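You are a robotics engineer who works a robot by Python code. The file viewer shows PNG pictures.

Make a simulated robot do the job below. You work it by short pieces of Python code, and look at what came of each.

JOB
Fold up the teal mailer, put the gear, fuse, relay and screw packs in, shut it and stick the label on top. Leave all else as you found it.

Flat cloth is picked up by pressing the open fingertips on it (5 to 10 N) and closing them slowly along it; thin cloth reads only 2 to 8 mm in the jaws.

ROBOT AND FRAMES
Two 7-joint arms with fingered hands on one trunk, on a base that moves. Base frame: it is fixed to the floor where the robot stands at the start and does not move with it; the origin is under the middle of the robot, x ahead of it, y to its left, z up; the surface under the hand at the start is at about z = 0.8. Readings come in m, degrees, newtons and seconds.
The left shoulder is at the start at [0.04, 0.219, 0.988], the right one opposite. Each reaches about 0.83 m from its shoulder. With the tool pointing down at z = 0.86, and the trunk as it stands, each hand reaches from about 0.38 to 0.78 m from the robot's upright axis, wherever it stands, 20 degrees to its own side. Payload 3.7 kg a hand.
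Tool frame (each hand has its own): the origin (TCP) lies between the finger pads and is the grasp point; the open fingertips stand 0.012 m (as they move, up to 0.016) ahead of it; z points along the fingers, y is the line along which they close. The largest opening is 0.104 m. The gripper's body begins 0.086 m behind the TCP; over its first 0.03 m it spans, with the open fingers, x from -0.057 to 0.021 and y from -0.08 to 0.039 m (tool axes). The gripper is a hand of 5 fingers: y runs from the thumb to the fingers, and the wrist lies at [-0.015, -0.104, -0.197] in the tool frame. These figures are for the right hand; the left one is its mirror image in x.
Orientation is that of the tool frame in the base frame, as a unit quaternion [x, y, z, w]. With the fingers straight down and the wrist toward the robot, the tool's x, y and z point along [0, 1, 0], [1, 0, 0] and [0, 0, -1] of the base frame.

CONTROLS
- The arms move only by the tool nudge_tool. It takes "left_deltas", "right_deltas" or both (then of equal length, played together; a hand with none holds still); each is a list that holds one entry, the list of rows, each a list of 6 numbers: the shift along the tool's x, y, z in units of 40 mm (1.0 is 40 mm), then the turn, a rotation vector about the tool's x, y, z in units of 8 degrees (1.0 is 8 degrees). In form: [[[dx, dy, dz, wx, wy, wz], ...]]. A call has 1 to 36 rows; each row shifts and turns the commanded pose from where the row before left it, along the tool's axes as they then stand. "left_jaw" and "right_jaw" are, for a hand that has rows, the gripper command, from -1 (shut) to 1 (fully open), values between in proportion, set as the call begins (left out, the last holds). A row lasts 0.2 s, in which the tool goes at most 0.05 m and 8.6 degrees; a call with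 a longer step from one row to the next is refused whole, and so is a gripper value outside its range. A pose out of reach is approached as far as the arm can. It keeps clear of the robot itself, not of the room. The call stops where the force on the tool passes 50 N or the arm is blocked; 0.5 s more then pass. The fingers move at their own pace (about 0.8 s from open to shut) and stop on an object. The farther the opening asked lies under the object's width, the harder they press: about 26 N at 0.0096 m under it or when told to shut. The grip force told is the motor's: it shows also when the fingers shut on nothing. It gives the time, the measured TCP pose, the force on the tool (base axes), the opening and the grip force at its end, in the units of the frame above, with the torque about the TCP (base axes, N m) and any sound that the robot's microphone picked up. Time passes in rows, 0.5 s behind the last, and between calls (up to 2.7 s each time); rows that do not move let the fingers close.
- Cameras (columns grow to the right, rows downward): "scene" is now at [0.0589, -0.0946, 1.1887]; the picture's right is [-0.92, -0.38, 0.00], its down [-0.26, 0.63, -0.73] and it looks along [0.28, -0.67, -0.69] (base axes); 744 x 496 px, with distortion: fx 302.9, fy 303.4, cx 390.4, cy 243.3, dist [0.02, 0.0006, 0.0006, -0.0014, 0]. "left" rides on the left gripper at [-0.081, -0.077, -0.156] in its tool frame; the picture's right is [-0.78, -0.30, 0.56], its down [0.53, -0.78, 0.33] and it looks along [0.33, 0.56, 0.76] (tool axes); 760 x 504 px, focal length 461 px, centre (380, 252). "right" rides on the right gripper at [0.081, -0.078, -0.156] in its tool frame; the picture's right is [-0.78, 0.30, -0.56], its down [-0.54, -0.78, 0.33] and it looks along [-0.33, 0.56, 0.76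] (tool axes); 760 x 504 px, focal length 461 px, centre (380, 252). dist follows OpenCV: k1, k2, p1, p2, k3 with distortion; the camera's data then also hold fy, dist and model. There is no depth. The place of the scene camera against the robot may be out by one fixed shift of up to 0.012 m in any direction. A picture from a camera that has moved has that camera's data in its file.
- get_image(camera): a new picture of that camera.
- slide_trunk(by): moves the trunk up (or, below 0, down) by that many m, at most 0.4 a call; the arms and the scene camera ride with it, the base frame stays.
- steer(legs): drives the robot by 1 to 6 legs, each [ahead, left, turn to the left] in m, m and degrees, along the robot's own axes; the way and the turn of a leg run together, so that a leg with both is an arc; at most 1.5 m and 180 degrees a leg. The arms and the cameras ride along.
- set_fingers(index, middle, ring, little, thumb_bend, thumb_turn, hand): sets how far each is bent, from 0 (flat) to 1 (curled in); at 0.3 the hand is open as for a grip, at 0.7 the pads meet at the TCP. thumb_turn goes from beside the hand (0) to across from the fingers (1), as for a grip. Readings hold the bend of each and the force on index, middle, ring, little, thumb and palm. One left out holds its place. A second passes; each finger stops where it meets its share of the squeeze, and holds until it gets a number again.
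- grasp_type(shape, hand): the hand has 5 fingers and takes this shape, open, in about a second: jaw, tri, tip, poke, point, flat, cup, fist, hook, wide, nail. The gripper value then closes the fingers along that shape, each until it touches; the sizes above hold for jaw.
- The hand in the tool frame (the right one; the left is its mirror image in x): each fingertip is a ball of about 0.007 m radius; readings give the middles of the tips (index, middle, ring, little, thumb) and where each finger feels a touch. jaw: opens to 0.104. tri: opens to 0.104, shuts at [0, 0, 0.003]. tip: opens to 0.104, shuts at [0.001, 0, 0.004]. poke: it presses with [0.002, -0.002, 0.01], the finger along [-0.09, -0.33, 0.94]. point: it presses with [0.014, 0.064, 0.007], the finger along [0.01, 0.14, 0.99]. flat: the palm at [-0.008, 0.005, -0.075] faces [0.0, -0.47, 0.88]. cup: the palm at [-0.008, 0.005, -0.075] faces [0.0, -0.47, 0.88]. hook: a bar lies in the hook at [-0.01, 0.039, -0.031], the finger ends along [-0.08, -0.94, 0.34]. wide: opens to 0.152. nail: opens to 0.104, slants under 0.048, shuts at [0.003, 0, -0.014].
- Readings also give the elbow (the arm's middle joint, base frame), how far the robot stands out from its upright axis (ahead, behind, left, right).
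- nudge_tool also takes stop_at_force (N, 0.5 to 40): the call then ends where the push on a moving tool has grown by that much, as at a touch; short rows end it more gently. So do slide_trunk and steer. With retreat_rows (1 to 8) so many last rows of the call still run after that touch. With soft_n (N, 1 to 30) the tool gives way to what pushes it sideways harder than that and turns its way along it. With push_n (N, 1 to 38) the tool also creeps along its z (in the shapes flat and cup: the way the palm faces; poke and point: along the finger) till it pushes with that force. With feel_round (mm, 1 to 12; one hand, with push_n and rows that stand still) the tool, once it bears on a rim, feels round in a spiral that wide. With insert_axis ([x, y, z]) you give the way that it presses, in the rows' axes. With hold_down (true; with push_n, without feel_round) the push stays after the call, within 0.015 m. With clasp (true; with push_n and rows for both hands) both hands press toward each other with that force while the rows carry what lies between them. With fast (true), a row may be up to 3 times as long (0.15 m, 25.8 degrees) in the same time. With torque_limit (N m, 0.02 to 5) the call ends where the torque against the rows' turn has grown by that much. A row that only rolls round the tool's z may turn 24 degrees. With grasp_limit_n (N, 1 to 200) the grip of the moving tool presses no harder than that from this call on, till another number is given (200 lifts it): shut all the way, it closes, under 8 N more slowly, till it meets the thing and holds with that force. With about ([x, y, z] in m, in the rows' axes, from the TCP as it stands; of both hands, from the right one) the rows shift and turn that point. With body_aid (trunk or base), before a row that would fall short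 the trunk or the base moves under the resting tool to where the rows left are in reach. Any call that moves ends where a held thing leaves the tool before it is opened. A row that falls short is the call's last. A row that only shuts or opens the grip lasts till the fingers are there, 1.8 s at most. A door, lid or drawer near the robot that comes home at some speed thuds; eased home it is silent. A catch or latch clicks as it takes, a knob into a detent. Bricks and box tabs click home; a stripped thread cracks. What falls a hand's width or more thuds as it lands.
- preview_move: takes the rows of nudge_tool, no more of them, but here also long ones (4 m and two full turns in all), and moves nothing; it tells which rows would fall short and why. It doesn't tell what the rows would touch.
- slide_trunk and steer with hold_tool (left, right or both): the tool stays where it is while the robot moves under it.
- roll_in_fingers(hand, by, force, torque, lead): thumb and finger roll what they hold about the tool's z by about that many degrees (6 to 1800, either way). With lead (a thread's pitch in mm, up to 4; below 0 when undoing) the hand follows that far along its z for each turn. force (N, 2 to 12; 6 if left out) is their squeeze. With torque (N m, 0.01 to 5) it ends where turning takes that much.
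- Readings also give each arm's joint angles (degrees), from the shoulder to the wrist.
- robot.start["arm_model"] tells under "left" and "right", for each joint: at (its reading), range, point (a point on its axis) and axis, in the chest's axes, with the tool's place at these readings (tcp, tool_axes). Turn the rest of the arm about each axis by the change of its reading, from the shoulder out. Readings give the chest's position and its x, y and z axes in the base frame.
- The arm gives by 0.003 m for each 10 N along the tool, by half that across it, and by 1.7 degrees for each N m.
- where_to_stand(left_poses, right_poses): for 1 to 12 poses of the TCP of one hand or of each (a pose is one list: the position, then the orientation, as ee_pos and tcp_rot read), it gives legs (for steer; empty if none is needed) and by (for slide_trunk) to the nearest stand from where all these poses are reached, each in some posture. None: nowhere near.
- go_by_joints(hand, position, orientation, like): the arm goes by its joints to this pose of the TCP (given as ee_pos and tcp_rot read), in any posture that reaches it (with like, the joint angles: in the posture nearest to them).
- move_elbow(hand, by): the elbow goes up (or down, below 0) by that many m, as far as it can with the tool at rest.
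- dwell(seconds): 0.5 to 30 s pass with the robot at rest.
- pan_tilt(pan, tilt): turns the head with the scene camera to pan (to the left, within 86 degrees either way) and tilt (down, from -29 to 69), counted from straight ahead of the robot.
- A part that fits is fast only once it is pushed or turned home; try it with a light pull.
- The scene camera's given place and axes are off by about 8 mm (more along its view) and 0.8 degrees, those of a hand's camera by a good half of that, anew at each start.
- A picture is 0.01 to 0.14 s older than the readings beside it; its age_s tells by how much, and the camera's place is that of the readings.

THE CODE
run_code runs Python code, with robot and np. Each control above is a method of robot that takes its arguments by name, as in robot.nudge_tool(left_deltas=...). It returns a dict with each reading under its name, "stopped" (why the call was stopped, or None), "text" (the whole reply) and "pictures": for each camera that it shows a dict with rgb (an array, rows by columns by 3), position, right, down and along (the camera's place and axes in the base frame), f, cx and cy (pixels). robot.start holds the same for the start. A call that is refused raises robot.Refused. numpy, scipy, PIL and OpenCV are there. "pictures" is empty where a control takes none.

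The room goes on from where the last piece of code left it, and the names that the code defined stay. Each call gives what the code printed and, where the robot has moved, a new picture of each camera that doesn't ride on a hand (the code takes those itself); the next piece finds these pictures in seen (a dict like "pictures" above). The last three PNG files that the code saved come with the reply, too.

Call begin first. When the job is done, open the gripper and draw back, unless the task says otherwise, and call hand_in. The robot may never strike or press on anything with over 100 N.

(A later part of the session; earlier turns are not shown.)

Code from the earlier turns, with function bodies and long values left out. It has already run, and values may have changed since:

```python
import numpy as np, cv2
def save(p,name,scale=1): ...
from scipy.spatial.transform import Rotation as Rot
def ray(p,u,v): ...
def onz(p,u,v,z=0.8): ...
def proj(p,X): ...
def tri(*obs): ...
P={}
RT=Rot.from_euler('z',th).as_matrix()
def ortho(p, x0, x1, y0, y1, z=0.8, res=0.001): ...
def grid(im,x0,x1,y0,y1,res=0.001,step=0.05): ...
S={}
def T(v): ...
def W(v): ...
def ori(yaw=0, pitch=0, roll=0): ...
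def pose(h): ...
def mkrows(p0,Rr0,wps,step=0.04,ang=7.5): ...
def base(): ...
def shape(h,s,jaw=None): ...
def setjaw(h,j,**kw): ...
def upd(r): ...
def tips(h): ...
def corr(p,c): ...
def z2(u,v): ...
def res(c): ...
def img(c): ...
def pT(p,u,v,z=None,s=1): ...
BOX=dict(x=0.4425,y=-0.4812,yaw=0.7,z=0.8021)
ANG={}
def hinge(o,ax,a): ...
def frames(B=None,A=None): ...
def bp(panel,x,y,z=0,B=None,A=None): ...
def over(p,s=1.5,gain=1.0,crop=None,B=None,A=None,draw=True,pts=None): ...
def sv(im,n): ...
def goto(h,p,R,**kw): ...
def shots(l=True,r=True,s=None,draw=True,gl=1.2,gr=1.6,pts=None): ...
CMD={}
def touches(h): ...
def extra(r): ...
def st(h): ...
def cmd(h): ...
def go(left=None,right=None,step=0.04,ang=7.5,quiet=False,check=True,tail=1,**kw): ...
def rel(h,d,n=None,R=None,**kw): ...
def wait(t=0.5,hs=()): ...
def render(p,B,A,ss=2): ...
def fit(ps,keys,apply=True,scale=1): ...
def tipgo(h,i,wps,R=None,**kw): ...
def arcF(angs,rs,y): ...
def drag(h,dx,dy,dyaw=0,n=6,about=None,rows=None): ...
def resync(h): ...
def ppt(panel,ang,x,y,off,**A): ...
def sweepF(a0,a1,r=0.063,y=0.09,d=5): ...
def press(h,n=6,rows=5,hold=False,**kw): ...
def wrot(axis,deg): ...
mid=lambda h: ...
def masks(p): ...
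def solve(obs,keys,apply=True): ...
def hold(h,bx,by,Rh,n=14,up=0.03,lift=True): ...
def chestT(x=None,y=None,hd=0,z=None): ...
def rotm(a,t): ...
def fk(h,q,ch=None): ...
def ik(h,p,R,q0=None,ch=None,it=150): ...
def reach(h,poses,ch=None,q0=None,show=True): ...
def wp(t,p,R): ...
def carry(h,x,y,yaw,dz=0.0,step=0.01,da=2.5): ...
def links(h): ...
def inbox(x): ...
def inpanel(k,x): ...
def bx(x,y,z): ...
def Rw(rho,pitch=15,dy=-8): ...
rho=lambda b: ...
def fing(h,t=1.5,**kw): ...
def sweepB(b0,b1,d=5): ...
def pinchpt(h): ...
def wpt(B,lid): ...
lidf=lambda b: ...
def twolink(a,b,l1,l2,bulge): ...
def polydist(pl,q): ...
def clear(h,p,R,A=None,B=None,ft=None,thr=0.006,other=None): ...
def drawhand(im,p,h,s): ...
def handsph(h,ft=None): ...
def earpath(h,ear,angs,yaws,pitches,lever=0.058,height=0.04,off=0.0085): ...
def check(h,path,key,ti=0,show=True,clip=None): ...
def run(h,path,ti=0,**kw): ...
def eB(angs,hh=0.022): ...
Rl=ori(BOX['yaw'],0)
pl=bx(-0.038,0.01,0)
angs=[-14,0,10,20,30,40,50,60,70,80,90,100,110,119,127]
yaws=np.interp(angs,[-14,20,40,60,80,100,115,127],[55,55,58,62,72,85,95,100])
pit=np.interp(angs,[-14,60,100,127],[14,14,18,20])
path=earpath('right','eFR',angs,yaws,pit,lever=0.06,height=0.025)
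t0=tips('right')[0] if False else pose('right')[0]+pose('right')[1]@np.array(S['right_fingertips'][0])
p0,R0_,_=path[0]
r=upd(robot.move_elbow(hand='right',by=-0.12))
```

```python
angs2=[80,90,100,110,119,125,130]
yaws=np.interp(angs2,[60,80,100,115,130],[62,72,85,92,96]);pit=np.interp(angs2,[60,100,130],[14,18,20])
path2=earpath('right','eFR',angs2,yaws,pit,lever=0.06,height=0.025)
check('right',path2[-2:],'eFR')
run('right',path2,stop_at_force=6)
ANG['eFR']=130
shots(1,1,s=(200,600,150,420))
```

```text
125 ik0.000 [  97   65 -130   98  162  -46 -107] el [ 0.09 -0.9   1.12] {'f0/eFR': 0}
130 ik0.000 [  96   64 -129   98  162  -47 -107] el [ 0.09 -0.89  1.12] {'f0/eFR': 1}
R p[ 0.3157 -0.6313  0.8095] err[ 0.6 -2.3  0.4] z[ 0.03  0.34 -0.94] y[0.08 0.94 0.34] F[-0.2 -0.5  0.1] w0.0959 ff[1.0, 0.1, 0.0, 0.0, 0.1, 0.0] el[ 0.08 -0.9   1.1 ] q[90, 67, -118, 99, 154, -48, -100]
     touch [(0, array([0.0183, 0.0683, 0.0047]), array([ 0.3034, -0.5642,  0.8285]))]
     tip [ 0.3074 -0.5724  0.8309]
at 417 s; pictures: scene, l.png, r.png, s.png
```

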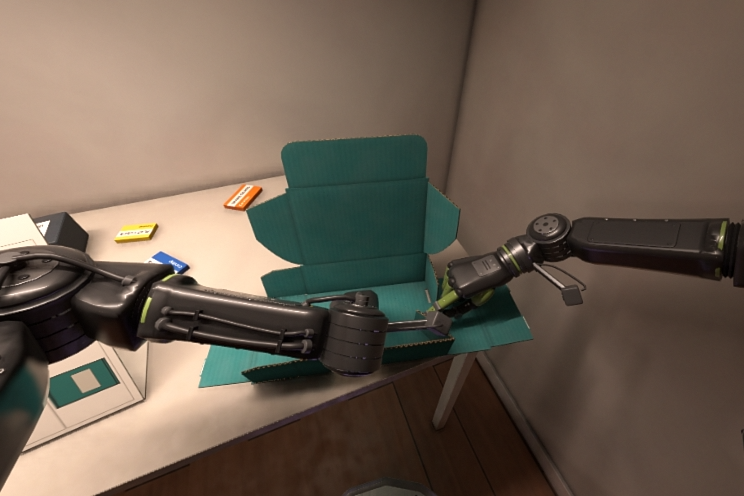

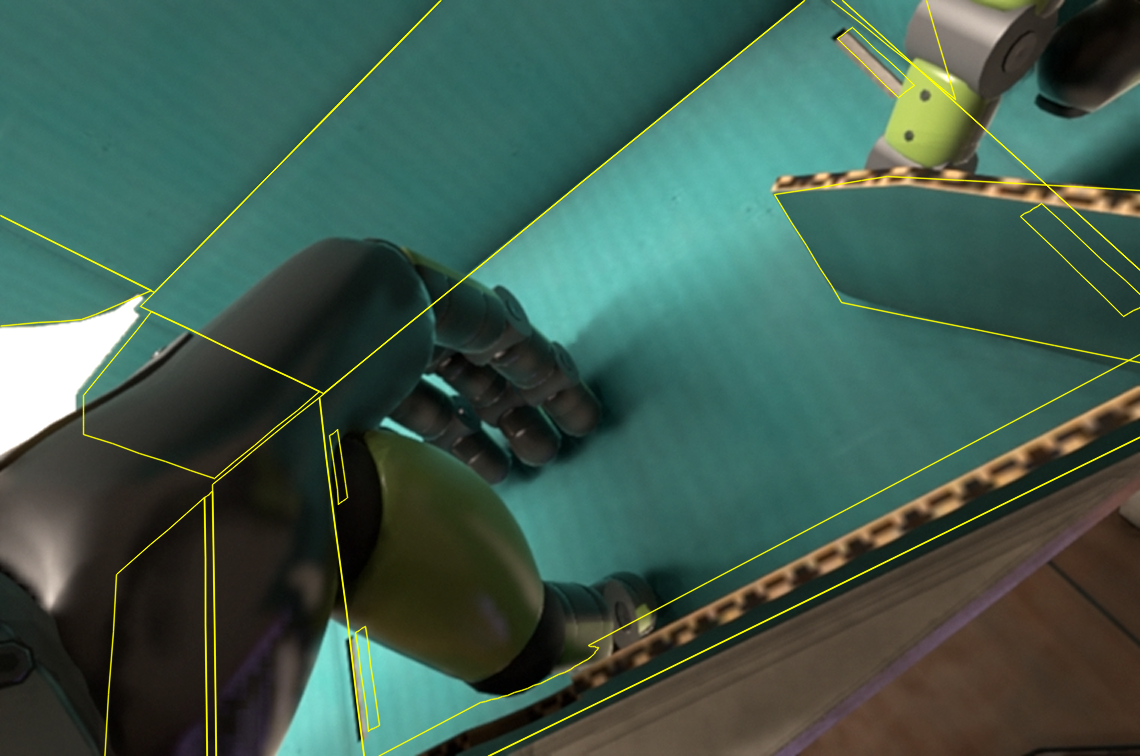

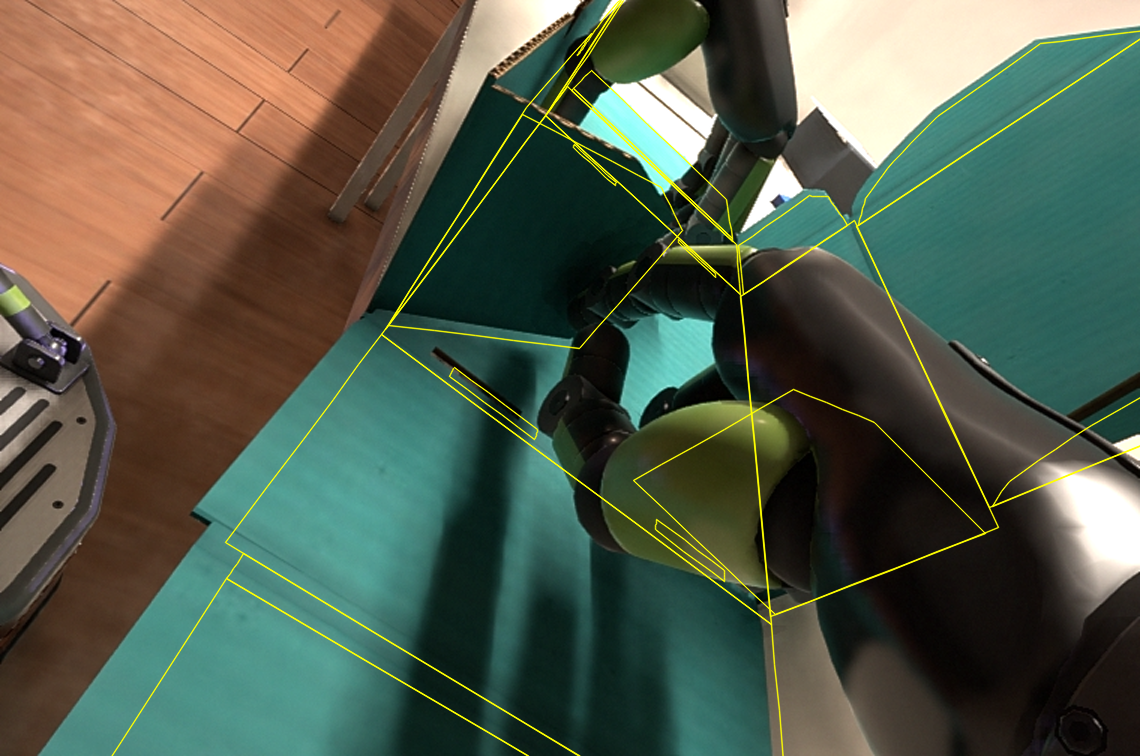

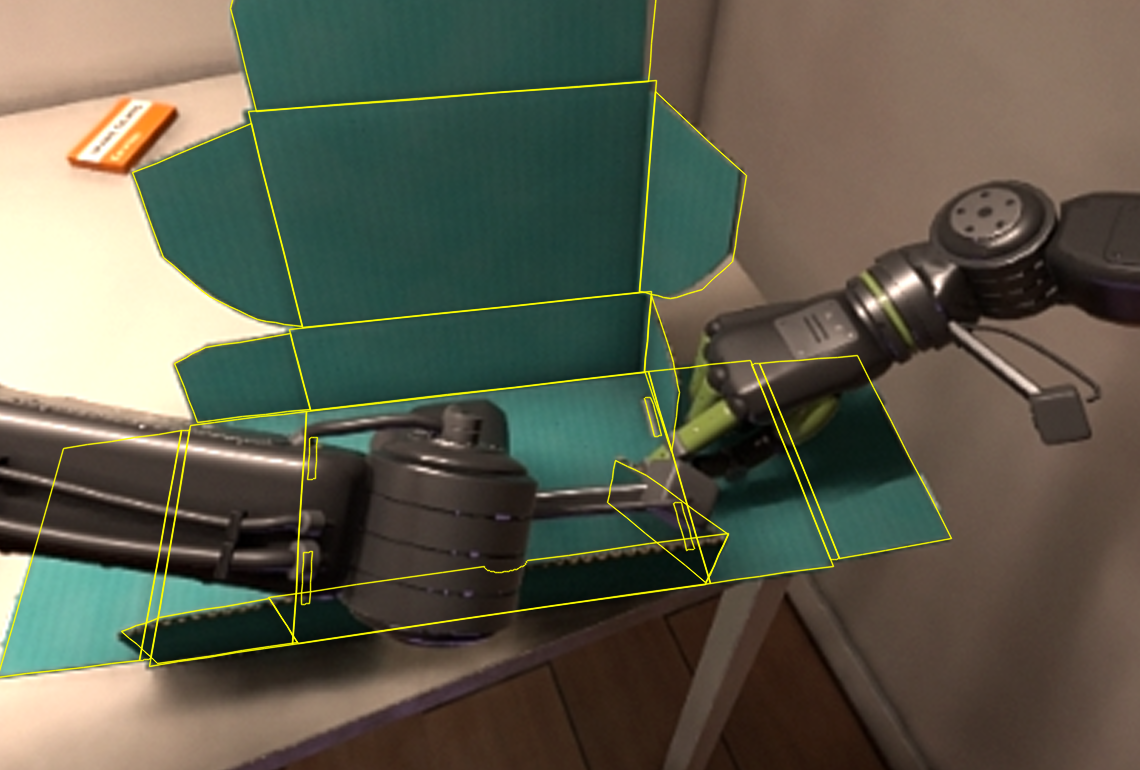

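```python
angs2=[120,110,100,90,80,72]
yaws=np.interp(angs2,[60,80,100,115,130],[62,72,85,92,96]);pit=np.interp(angs2,[60,100,130],[14,18,20])
run('right',earpath('right','eFR',angs2,yaws,pit,lever=0.06,height=0.028))
ANG['eFR']=92
shots(1,1,s=(200,600,150,420))
```

```text
R p[ 0.2777 -0.6838  0.8185] err[1.3 0.9 0.1] z[ 0.15  0.22 -0.97] y[0.53 0.81 0.26] F[ 0.1  0.2 -0.2] w0.0 ff[0.0, 0.0, 0.0, 0.0, 0.0, 0.0] el[-0.04 -0.92  1.1 ] q[95, 90, -121, 118, 130, -30, -69]
     tip [ 0.299  -0.6253  0.834 ]
at 420 s; pictures: scene, l.png, r.png, s.png
```

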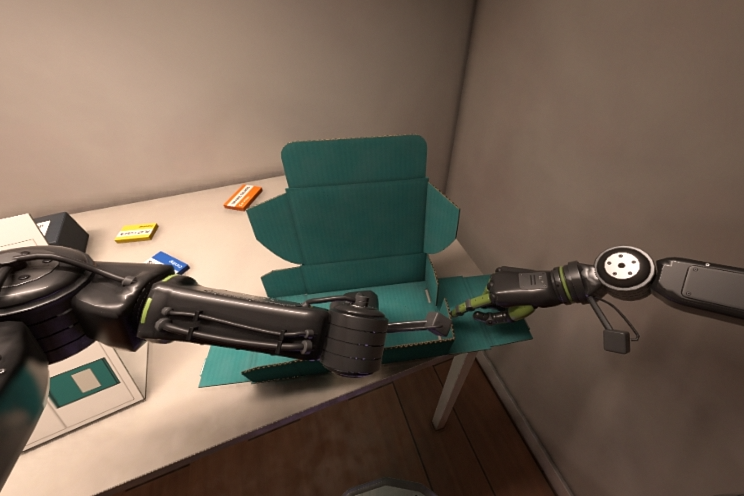

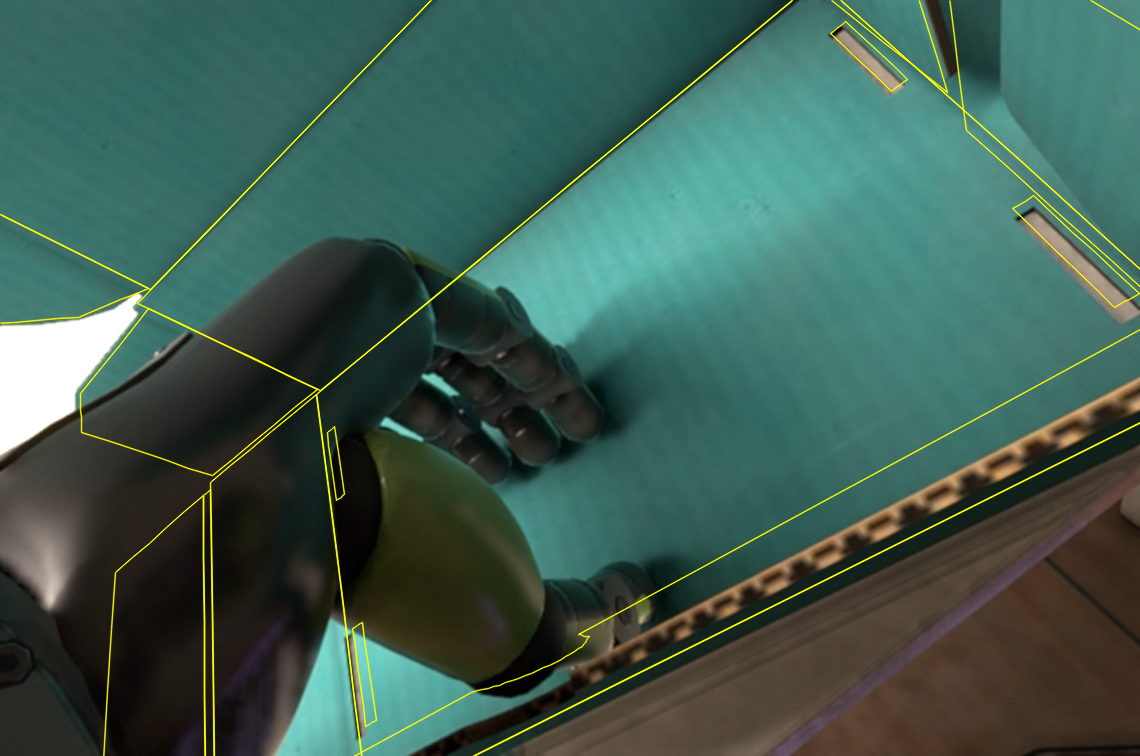

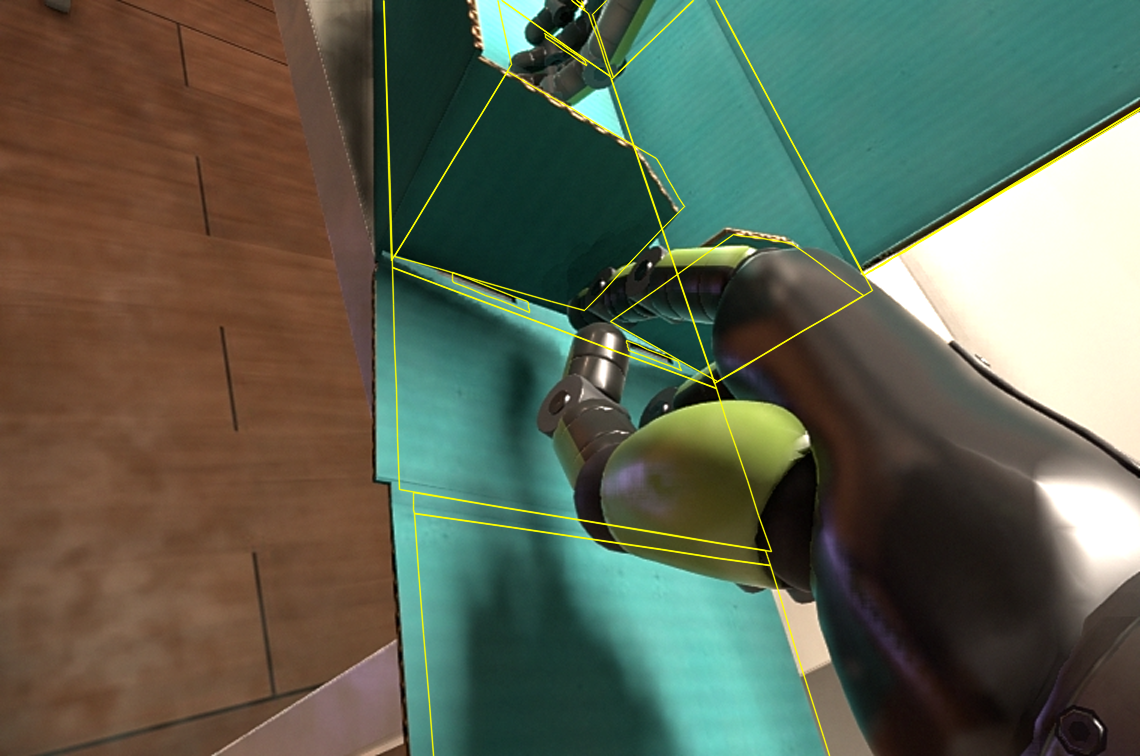

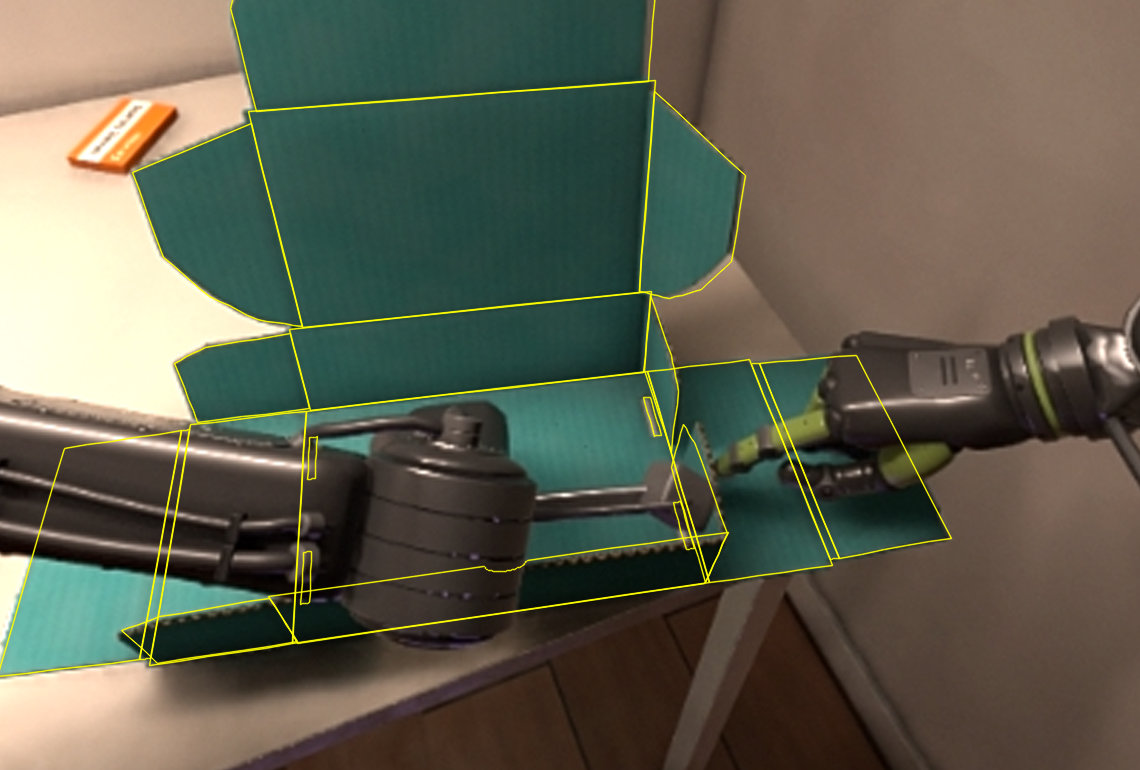

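```python
ANG['F']=83
def eF(angs,hh=0.025):
    yaws=np.interp(angs,[60,80,100,115,130,142],[62,72,85,90,93,93]);pit=np.interp(angs,[60,100,130],[14,18,20])
    return earpath('right','eFR',angs,yaws,pit,lever=0.06,height=hh)
p2=eF([82,95,108,120,130,136,141])
check('right',p2[-2:],'eFR')
run('right',p2,stop_at_force=6)
ANG['eFR']=141
P['l']=img('left');sv(over(P['l'],gain=1.2),'l0.png')
run('right',eF([130,120,110,100,90,80,72]))
ANG['eFR']=93
shots(1,0,s=(200,600,150,420))
```

```text
136 ik0.000 [  89   69 -118  103  153  -44  -98] el [ 0.07 -0.9   1.1 ] {'f0/eFR': 0, 'f2/eBR': 4}
141 ik0.000 [  89   69 -118  104  153  -43  -97] el [ 0.07 -0.9   1.1 ] {'f0/eFR': 1, 'f2/eBR': 2}
R p[ 0.3053 -0.6202  0.8145] err[-0.6 -1.2  2.8] z[ 0.05  0.34 -0.94] y[0.14 0.93 0.34] F[ 0.7 -0.5 -0.4] w0.0 ff[0.9, 0.0, 0.1, 0.0, 0.1, 0.0] el[ 0.06 -0.91  1.09] q[87, 70, -114, 105, 150, -44, -95]
     touch [(0, array([0.0185, 0.0694, 0.0048]), array([ 0.2966, -0.5515,  0.8339]))]
     tip [ 0.2999 -0.5586  0.8373]
R p[ 0.2749 -0.6862  0.8174] err[-0.1  0.7  1.3] z[ 0.15  0.22 -0.96] y[0.53 0.81 0.27] F[ 0.4 -0.  -0.2] w0.0958 ff[0.1, 0.0, 0.0, 0.1, 0.0, 0.0] el[-0.04 -0.92  1.1 ] q[89, 90, -116, 118, 130, -30, -70]
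     tip [ 0.2963 -0.6297  0.834 ]
at 427 s; pictures: scene, l0.png, l.png, s.png
```

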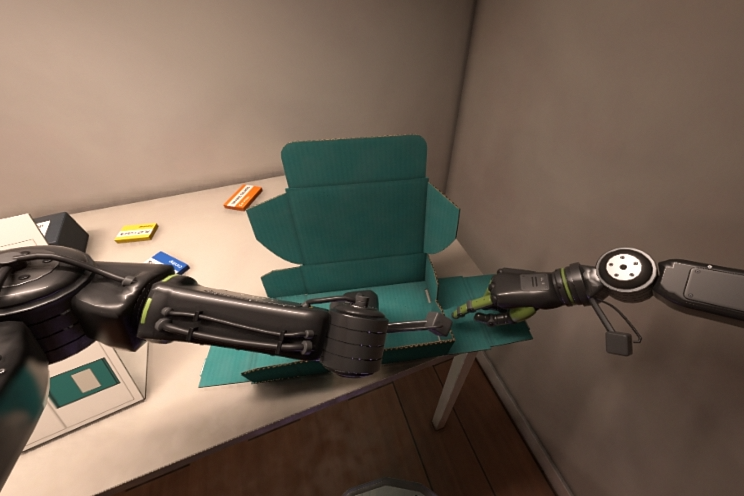

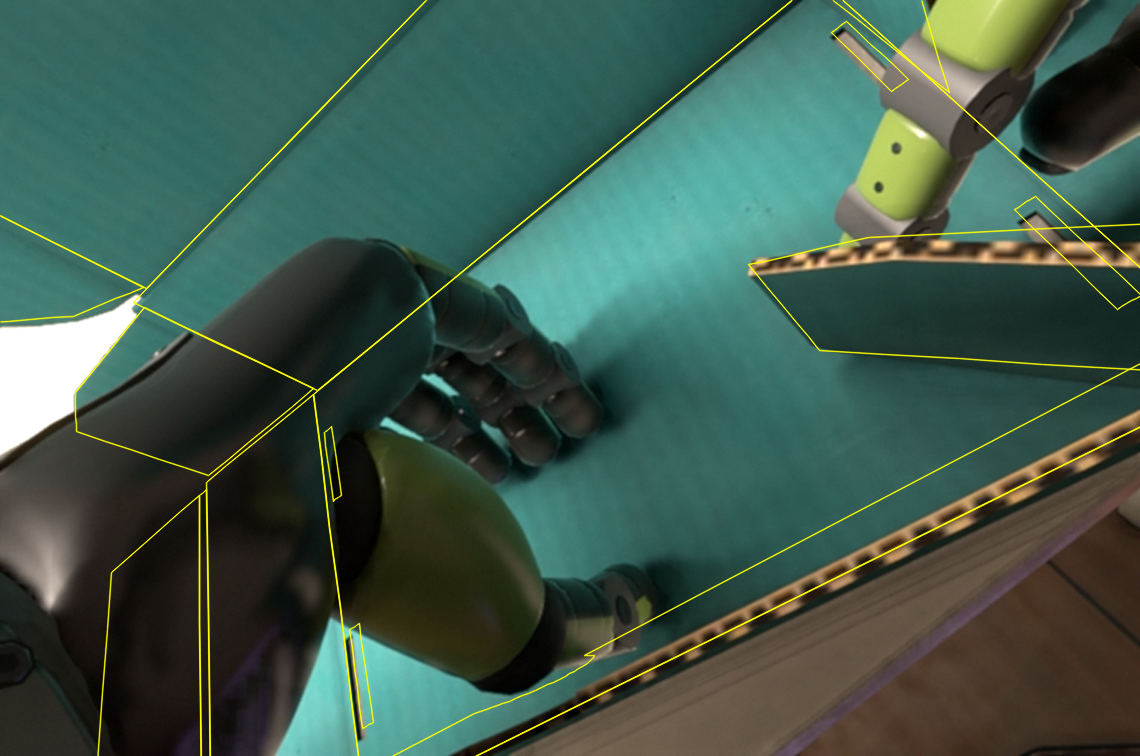

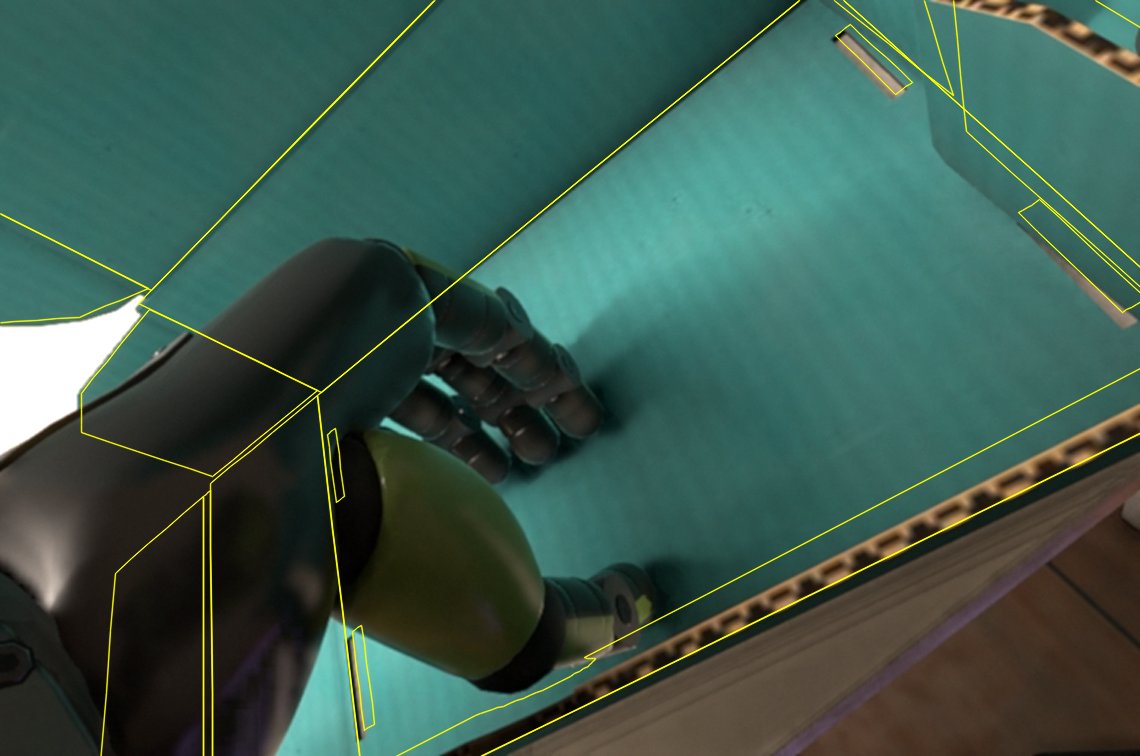

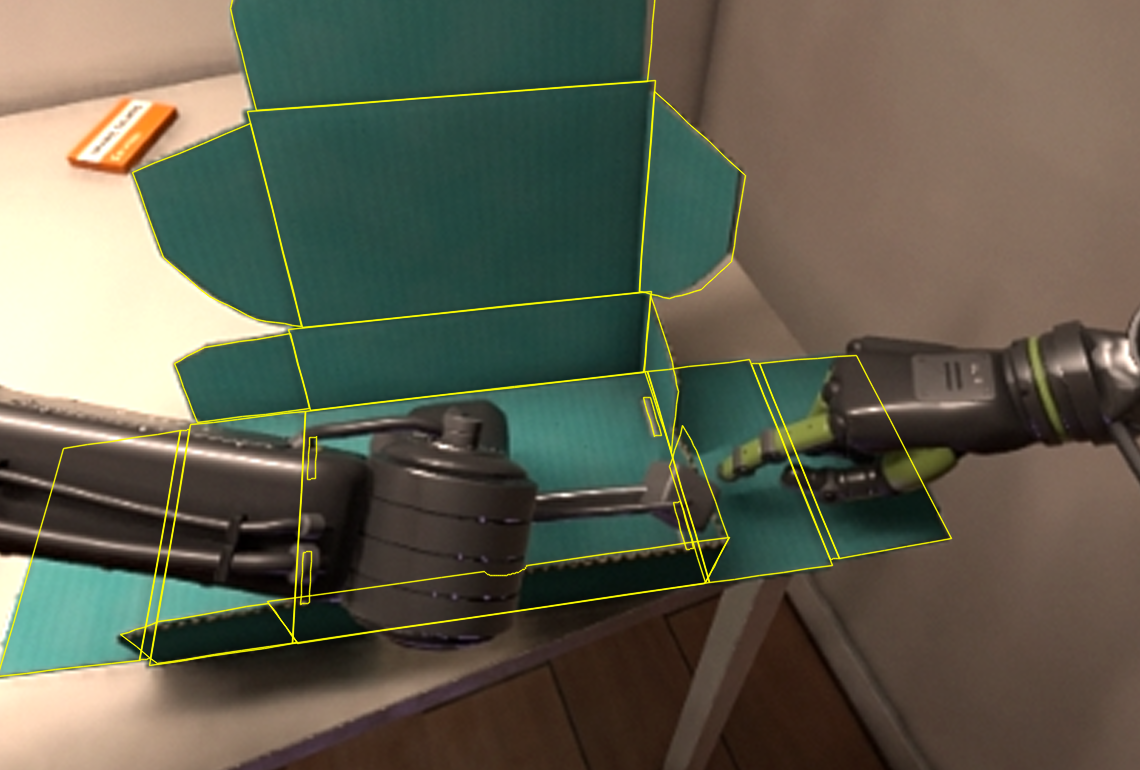

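```python
ANG.update(eFR=96,F=81)
JAW=np.array([[0.006,0.059,0.003],[-0.011,0.059,0.004],[-0.028,0.06,0],[-0.043,0.057,-0.019],[0,-0.06,0.002]])
def jawtips(h,w):
    sh=np.array([[0.006,0.007,0.004],[-0.011,0.007,0.004],[-0.027,0.008,0],[-0.042,0.01,-0.012],[0,-0.008,0.003]])
    f=w/0.104;t=sh+(JAW-sh)*f;t[:,2]+=0.004*4*f*(1-f)
    return t*[1 if h=='right' else -1,1,1]
def rollpath(h,side,SI,pitches,d=0.056,x0=-0.005,off=0.0085,B=None,yawoff=0):
    sy=1 if side=='L' else -1;B=B or BOX;out=[]
    for (s,i),pt in zip(SI,pitches):
        A=dict(ANG);A['S'+side]=s;A['I'+side]=i
        p=bp('I'+side,x0,sy*(0.21+d),-off,B,A)
        out.append((p,ori(B['yaw']-sy*90+yawoff,pt),{'S'+side:s,'I'+side:i}))
    return out
Bn=dict(BOX,x=0.39,y=-0.47,yaw=-48)
SI=[(-8,0),(10,8),(30,15),(50,17),(70,17),(88,20),(90,45),(90,70),(90,90),(90,120),(90,150),(90,175)]
pit=[70,70,68,62,52,40,25,12,3,0,-3,-6]
path=rollpath('right','R',SI,pit,B=Bn)
pl=bp('base',0,0.07,0.012,Bn);Rl=ori(-48,0)
for ch in (chestT(-0.16,-0.38,-5,1.08),):
    q=None
    for p,R,A in path:
        P_=p-R@JAW[1];q,e,pts=ik('right',P_,R,q,ch)
        A=dict(A,B=67 if A['IR']<80 else 84);A['SR']=max(A['SR'],0)
        print(A,np.round(p,3),'ik%.3f'%e,np.round(q).astype(int),'el',np.round(pts[3],2),'wr',np.round(pts[5],2),clear('right',P_,R,A,Bn,ft=JAW,other=(pl,Rl)))
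    reach('left',[(pl,Rl)],ch)
```

```text
{'SR': 0, 'IR': 0, 'B': 67} [ 0.191 -0.643  0.774] ik0.157 [ 137  145 -145  110  144  -63  -98] el [-0.32 -0.78  0.88] wr [-0.05 -0.89  0.85] {'f1/IR': 5}
{'SR': 10, 'IR': 8, 'B': 67} [ 0.19  -0.643  0.826] ik0.122 [ 137  145 -145  115  146  -59  -97] el [-0.32 -0.78  0.88] wr [-0.04 -0.87  0.86] {'f2/IR': -1, 'f0/IR': 0, 'f3/IR': 2, 'f1/IR': -3}
{'SR': 30, 'IR': 15, 'B': 67} [ 0.205 -0.629  0.879] ik0.096 [ 139  145 -145  122  142  -52  -90] el [-0.31 -0.78  0.88] wr [-0.02 -0.84  0.89] {'f2/IR': 1, 'f0/IR': 1, 'f1/IR': 1}
{'SR': 50, 'IR': 17, 'B': 67} [ 0.232 -0.606  0.916] ik0.083 [ 145  145 -145  129  128  -47  -72] el [-0.29 -0.78  0.86] wr [-0.   -0.82  0.93] {'f2/IR': 2, 'f0/IR': 1, 'f1/IR': 1}
{'SR': 70, 'IR': 17, 'B': 67} [ 0.264 -0.576  0.938] ik0.087 [ 154  145 -145  136  107  -51  -47] el [-0.25 -0.78  0.85] wr [ 0.01 -0.8   0.98] {'f2/IR': 3, 'f0/IR': 1, 'f1/IR': 0}
{'SR': 88, 'IR': 20, 'B': 67} [ 0.299 -0.545  0.943] ik0.115 [ 164  145 -145  140   93  -61  -30] el [-0.21 -0.79  0.83] wr [ 0.02 -0.78  1.02] {'f2/IR': 3, 'f0/IR': 1, 'f1/IR': 1}
{'SR': 90, 'IR': 45, 'B': 67} [ 0.32  -0.526  0.932] ik0.148 [ 168  141 -145  142   88  -70  -20] el [-0.19 -0.8   0.84] wr [ 0.02 -0.77  1.05] {'f2/IR': 4, 'f0/IR': 1, 'f1/IR': 1}
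{'SR': 90, 'IR': 70, 'B': 67} [ 0.333 -0.514  0.913] ik0.000 [ 129   51 -140  122   73  -17   35] el [ 0.01 -0.85  1.2 ] wr [ 0.19 -0.65  1.08] {'f2/IR': 4, 'f0/IR': 1, 'f1/IR': 1}
{'SR': 90, 'IR': 90, 'B': 84} [ 0.339 -0.51   0.894] ik0.000 [ 131   41 -142  117   92  -20   24] el [ 0.04 -0.82  1.23] wr [ 0.21 -0.63  1.09] {'f2/IR': 5, 'f0/IR': 1, 'f1/IR': 1}
{'SR': 90, 'IR': 120, 'B': 84} [ 0.337 -0.511  0.863] ik0.000 [ 128   39 -143  116   90  -20   26] el [ 0.05 -0.81  1.23] wr [ 0.22 -0.62  1.06] {'f2/IR': 4, 'f0/IR': 1, 'f1/IR': 1}
{'SR': 90, 'IR': 150, 'B': 84} [ 0.324 -0.522  0.838] ik0.000 [ 127   39 -145  116   88  -20   27] el [ 0.06 -0.81  1.22] wr [ 0.21 -0.63  1.05] {'f2/IR': 4, 'f0/IR': 1, 'f1/IR': 0}
{'SR': 90, 'IR': 175, 'B': 84} [ 0.308 -0.537  0.826] ik0.000 [ 126   41 -145  118   88  -24   25] el [ 0.05 -0.82  1.21] wr [ 0.21 -0.63  1.04] {'f0/eFR': -4, 'f1/eFR': 1, 'f2/eBR': 6, 'f3/eBR': -3, 'f2/SR': 2, 'f0/SR': 1, 'f3/SR': -2, 'f2/rR': -1, 'f0/rR': -4, 'f3/rR': -8, 'f1/rR': 1, 'f2/IR': -1, 'f0/IR': -4, 'f3/IR': -8, 'f1/IR': 1}
   l err0.000 [  90   19 -104   71   87  -40   14] el [ 0.21 -0.11  1.08] wr [ 0.38 -0.34  1.01]
at 427 s; pictures: none, as the robot has not moved
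```

```python
QN=np.array([20,60,-20,100,80,-70,-20.])
for ch in (chestT(-0.16,-0.38,-5,1.08),chestT(-0.16,-0.38,-5,1.0)):
    q=QN
    for p,R,A in path[::-1]:
        ft=JAW if A['IR']<100 else jawtips('right',0.05)
        P_=p-R@ft[1];q,e,pts=ik('right',P_,R,q,ch)
        A=dict(A,B=67 if A['IR']<80 else 84);A['SR']=max(A['SR'],0)
        print(A,'ik%.3f'%e,np.round(q).astype(int),'el',np.round(pts[3],2),'wr',np.round(pts[5],2),clear('right',P_,R,A,Bn,ft=ft,other=(pl,Rl),thr=0.003))
    reach('left',[(pl,Rl)],ch)
```

```text
{'SR': 90, 'IR': 175, 'B': 84} ik0.000 [ 45  37 -38 114  60 -89   5] el [ 0.04 -0.8   0.91] wr [ 0.23 -0.62  1.04] {'f0/eFR': 2, 'f1/eFR': 1, 'f2/IR': 2, 'f0/IR': 1, 'f1/IR': 1}
{'SR': 90, 'IR': 150, 'B': 84} ik0.000 [ 46  35 -38 112  59 -87   5] el [ 0.05 -0.79  0.91] wr [ 0.23 -0.61  1.05] {'f0/IR': 1, 'f1/IR': 0}
{'SR': 90, 'IR': 120, 'B': 84} ik0.000 [ 49  33 -37 111  59 -87   6] el [ 0.06 -0.78  0.91] wr [ 0.24 -0.61  1.07] {'th/SR': -1, 'f0/IR': 1, 'f1/IR': 1}
{'SR': 90, 'IR': 90, 'B': 84} ik0.000 [ 47  38 -33 117  63 -87   7] el [ 0.04 -0.8   0.92] wr [ 0.21 -0.63  1.09] {'f0/IR': 1, 'f1/IR': 1}
{'SR': 90, 'IR': 70, 'B': 67} ik0.000 [ 40  42 -27 122  64 -78   5] el [ 0.01 -0.82  0.91] wr [ 0.19 -0.65  1.08] {'f0/IR': 1, 'f1/IR': 1}
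{'SR': 90, 'IR': 45, 'B': 67} ik0.000 [ 25  47 -17 128  66 -62   0] el [-0.05 -0.84  0.89] wr [ 0.15 -0.68  1.05] {'f0/IR': 1, 'f1/IR': 1}
{'SR': 88, 'IR': 20, 'B': 67} ik0.000 [  4  50  -4 130  75 -40 -16] el [-0.13 -0.84  0.88] wr [ 0.11 -0.72  0.99] {'f0/IR': 1, 'f1/IR': 1}
{'SR': 70, 'IR': 17, 'B': 67} ik0.000 [-16  44   9 128 104 -31 -53] el [-0.2  -0.82  0.86] wr [ 0.07 -0.75  0.93] {'f2/IR': 3, 'f0/IR': 1, 'f1/IR': 0}
{'SR': 50, 'IR': 17, 'B': 67} ik0.000 [-22  27  18 121 122 -47 -80] el [-0.24 -0.74  0.82] wr [ 0.05 -0.78  0.87] {'f2/IR': 2, 'f0/IR': 1, 'f1/IR': 1}
{'SR': 30, 'IR': 15, 'B': 67} ik0.000 [-24  19  22 111 131 -60 -95] el [-0.25 -0.7   0.8 ] wr [ 0.02 -0.8   0.8 ] {'f2/IR': 1, 'f0/IR': 1, 'f1/IR': 1}
{'SR': 10, 'IR': 8, 'B': 67} ik0.000 [ -23   16   23   99  134  -69 -104] el [-0.25 -0.69  0.8 ] wr [ 0.01 -0.81  0.74] {'f2/IR': -1, 'f0/IR': 0, 'f3/IR': 2, 'f1/IR': -3}
{'SR': 0, 'IR': 0, 'B': 67} ik0.000 [ -20   15   21   87  134  -75 -112] el [-0.23 -0.68  0.79] wr [ 0.01 -0.81  0.69] {}
   l err0.000 [  90   19 -104   71   87  -40   14] el [ 0.21 -0.11  1.08] wr [ 0.38 -0.34  1.01]
{'SR': 90, 'IR': 175, 'B': 84} ik0.000 [ 56  36 -37 113  68 -97  10] el [ 0.07 -0.79  0.87] wr [ 0.23 -0.62  1.04] {'f0/eFR': 2, 'f1/eFR': 1, 'f2/IR': 2, 'f0/IR': 1, 'f1/IR': 1}
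{'SR': 90, 'IR': 150, 'B': 84} ik0.000 [ 58  34 -37 111  66 -96   9] el [ 0.08 -0.78  0.87] wr [ 0.23 -0.61  1.05] {'f0/IR': 1, 'f1/IR': 0}
{'SR': 90, 'IR': 120, 'B': 84} ik0.000 [ 60  32 -36 110  66 -95  10] el [ 0.09 -0.78  0.88] wr [ 0.24 -0.61  1.07] {'th/SR': -1, 'f0/IR': 1, 'f1/IR': 1}
{'SR': 90, 'IR': 90, 'B': 84} ik0.000 [ 60  35 -31 115  70 -96  11] el [ 0.08 -0.79  0.88] wr [ 0.21 -0.63  1.09] {'f0/IR': 1, 'f1/IR': 1}
{'SR': 90, 'IR': 70, 'B': 67} ik0.000 [ 53  39 -25 120  70 -88  10] el [ 0.06 -0.81  0.87] wr [ 0.19 -0.65  1.08] {'f0/IR': 1, 'f1/IR': 1}
{'SR': 90, 'IR': 45, 'B': 67} ik0.000 [ 40  44 -14 128  71 -75   6] el [ 0.   -0.83  0.84] wr [ 0.15 -0.68  1.05] {'f0/IR': 1, 'f1/IR': 1}
{'SR': 88, 'IR': 20, 'B': 67} ik0.000 [ 18  45   1 133  75 -57  -5] el [-0.07 -0.83  0.8 ] wr [ 0.11 -0.72  0.99] {'f0/IR': 1, 'f1/IR': 1}
{'SR': 70, 'IR': 17, 'B': 67} ik0.000 [ -4  40  17 135  90 -45 -28] el [-0.16 -0.81  0.76] wr [ 0.07 -0.75  0.93] {'f2/IR': 3, 'f0/IR': 1, 'f1/IR': 0}
{'SR': 50, 'IR': 17, 'B': 67} ik0.000 [-16  27  26 131 110 -49 -56] el [-0.21 -0.74  0.73] wr [ 0.05 -0.78  0.87] {'f2/IR': 2, 'f0/IR': 1, 'f1/IR': 1}
{'SR': 30, 'IR': 15, 'B': 67} ik0.000 [-20  17  30 123 121 -59 -74] el [-0.24 -0.69  0.71] wr [ 0.02 -0.8   0.8 ] {'f2/IR': 1, 'f0/IR': 1, 'f1/IR': 1}
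{'SR': 10, 'IR': 8, 'B': 67} ik0.000 [-22  12  31 114 126 -68 -86] el [-0.24 -0.67  0.71] wr [ 0.01 -0.81  0.74] {'f2/IR': -1, 'f0/IR': 0, 'f3/IR': 2, 'f1/IR': -3}
{'SR': 0, 'IR': 0, 'B': 67} ik0.000 [-21  10  30 105 126 -73 -95] el [-0.24 -0.66  0.7 ] wr [ 0.01 -0.81  0.69] {}
   l err0.000 [ 95  20 -96  73  88 -51  12] el [ 0.21 -0.1   1.02] wr [ 0.38 -0.34  1.01]
at 427 s; pictures: none, as the robot has not moved
```

```python
go(right=[(cmd('right')[0]+[0,-0.02,0.12],None,4),(np.array([0.24,-0.72,0.98]),ori(35,10),4)])
rel('left',[0.006,0,0.01],2);rel('left',[0.01,0,0.12],4)
def drive(x,y,hd,**kw):
    r=robot.dwell(seconds=0.5);upd(r)
    b=T(list(S['chest position'][:2])+[0])
    return b
print([k for k in S if 'base' in k or 'robot' in k or 'stand' in k]);print(S['text'][-900:])
```

```text
R p[ 0.2396 -0.7185  0.981 ] err[-0.4  1.5  1. ] z[ 0.14  0.11 -0.98] y[0.8  0.57 0.18] F[-0.4 -0.4  1. ] w0.0958 ff[0.0, 0.0, 0.0, 0.0, 0.1, 0.1] el[-0.13 -0.9   1.1 ] q[102, 107, -88, 135, 107, -56, -14]
L p[ 0.3245 -0.469   0.8161] err[-0.6  1.3 -8.2] z[ 0. -0. -1.] y[ 0.98 -0.2   0.  ] F[-0.2 -0.2 -0.1] w0.0399 ff[0.0, 0.1, 0.0, 0.0, 0.1, 0.1] el[ 0.32 -0.16  1.07] q[84, 10, -104, 116, 42, -88, 106]
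L p[ 0.3365 -0.4702  0.9379] err[ 1.4  0.1 -6.4] z[ 0.01  0.   -1.  ] y[ 0.98 -0.2   0.01] F[ 0.4 -0.6  0.8] w0.0403 ff[0.0, 0.0, 0.0, 0.0, 0.0, 0.0] el[ 0.32 -0.15  1.14] q[95, 11, -91, 117, 57, -94, 99]
['robot x, y, heading', 'stands out']
.9787]
right_tcp_rot: [0.621, 0.779, 0.071, 0.053]
right_wrist_force: [-0.8, -0.1, 0.0]
right_moment: [0.0, 0.03, 0.01]
right_width: 0.0958
right_finger_force: 0.1
right_shape: point
right_bend: [0.29, 1.0, 1.0, 1.0, 0.99, 0.87]
right_finger forces: [0.0, 0.0, 0.0, 0.0, 0.0, 0.0]
right_fingertips: [[0.0129, 0.0614, -0.0004], [-0.01, -0.0067, -0.057], [-0.0249, -0.0097, -0.0629], [-0.037, -0.01, -0.0669], [0.0183, 0.0313, -0.0271]]
right_joint angles: [101.0, 107.3, -89.3, 135.2, 106.5, -54.2, -14.4]
right_elbow: [-0.4689, -0.7846, 1.1006]
left joints allow a turn about the tool's z of: [240.0, -100.0]
trunk travel left (down, up): [-0.355, 0.117]
robot x, y, heading: [-0.196, -0.3299, -27.4]
stands out: [0.462, 0.372, 0.318, 0.594]
chest position: [-0.1964, -0.3338, 1.1165]
chest axes: [[0.8879, -0.46, -0.0007], [0.46, 0.8879, 0.002], [-0.0003, -0.002, 1.0]]
head pan, tilt: [-14.9, 45.1]
at 432 s; pictures: scene
```

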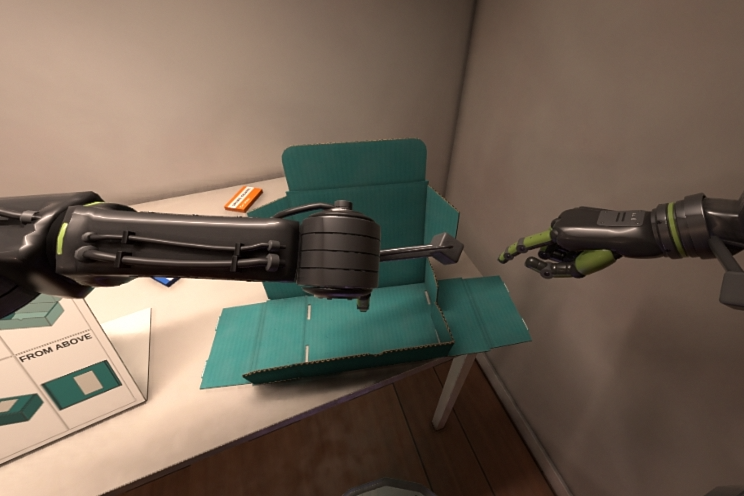

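```python
def steer(*legs,**kw):
    r=upd(robot.steer(legs=[list(l) for l in legs],**kw));extra(r);CMD.clear();base();return r
def byj(h,p,R,like=None):
    kw={} if like is None else {'like':[float(x) for x in like]}
    r=upd(robot.go_by_joints(hand=h,position=[float(x) for x in W(p)],orientation=[float(x) for x in Rot.from_matrix(RT@R).as_quat()],**kw));extra(r);CMD[h]=(np.array(p,float),R);st(h);return r
steer((-0.10,0.005,0))
q,e,pts=ik('right',np.array([0.2,-0.66,0.98]),ori(30,10),QN);print(q,e,pts[3])
byj('right',np.array([0.2,-0.66,0.98]),ori(30,10),q)
shape('right','jaw',1)
base()
```

```text
base [-0.1556 -0.3661] -5.199999999999999 chest z 1.1161 [0.46, 0.373, 0.318, 0.594]
[  8.5849  79.1798   6.3897 134.1883  84.8793 -61.9541  10.365 ] 0.0001280855538230064 [-0.1377 -0.9031  1.0633]
R p[ 0.1993 -0.6599  0.9802] err[-0.7  0.1  0.2] z[ 0.14  0.09 -0.99] y[0.85 0.49 0.17] F[-0.8  0.1  0.4] w0.0958 ff[0.0, 0.1, 0.1, 0.1, 0.1, 0.1] el[-0.14 -0.91  1.1 ] q[85, 90, -70, 134, 92, -54, 11]
base [-0.1556 -0.3662] -5.199999999999999 chest z 1.094 [0.462, 0.384, 0.318, 0.605]
at 439 s; pictures: scene
```

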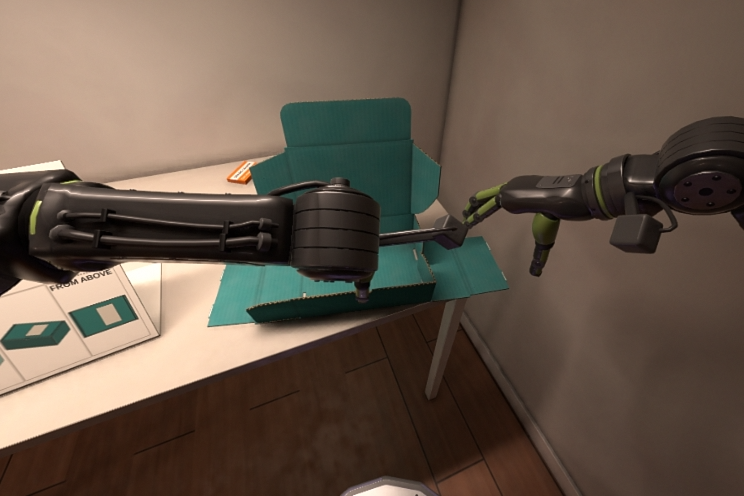

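```python
q,e,pts=ik('right',np.array([0.2,-0.66,0.98]),ori(30,10),np.array([40,45,-10,134,70,-90,15.]));print(q,e,pts[3])
byj('right',np.array([0.2,-0.66,0.98]),ori(30,10),q)
base()
shots(1,0,s=(150,560,80,350))
fit([P['s']],['x','y','yaw','F','B'])
```

```text
[ 22.4023  56.8482  10.5671 133.7669  80.6582 -89.9009   8.2333] 0.0001226043564129413 [-0.0753 -0.8619  0.9449]
R p[ 0.1997 -0.6606  0.9807] err[-0.3 -0.6  0.7] z[ 0.15  0.09 -0.98] y[0.85 0.49 0.17] F[-0.   0.9  0.1] w0.0977 ff[0.0, 0.0, 0.0, 0.0, 0.0, 0.0] el[-0.14 -0.91  1.1 ] q[84, 90, -69, 134, 92, -54, 11]
base [-0.1556 -0.3662] -5.199999999999999 chest z 1.094 [0.462, 0.384, 0.318, 0.605]
fit cost 6307 -> 6192 {'x': 0.3559, 'y': -0.4866, 'yaw': -11.2, 'F': 81.6, 'B': 83.9}
at 446 s; pictures: scene, l.png, s.png
```

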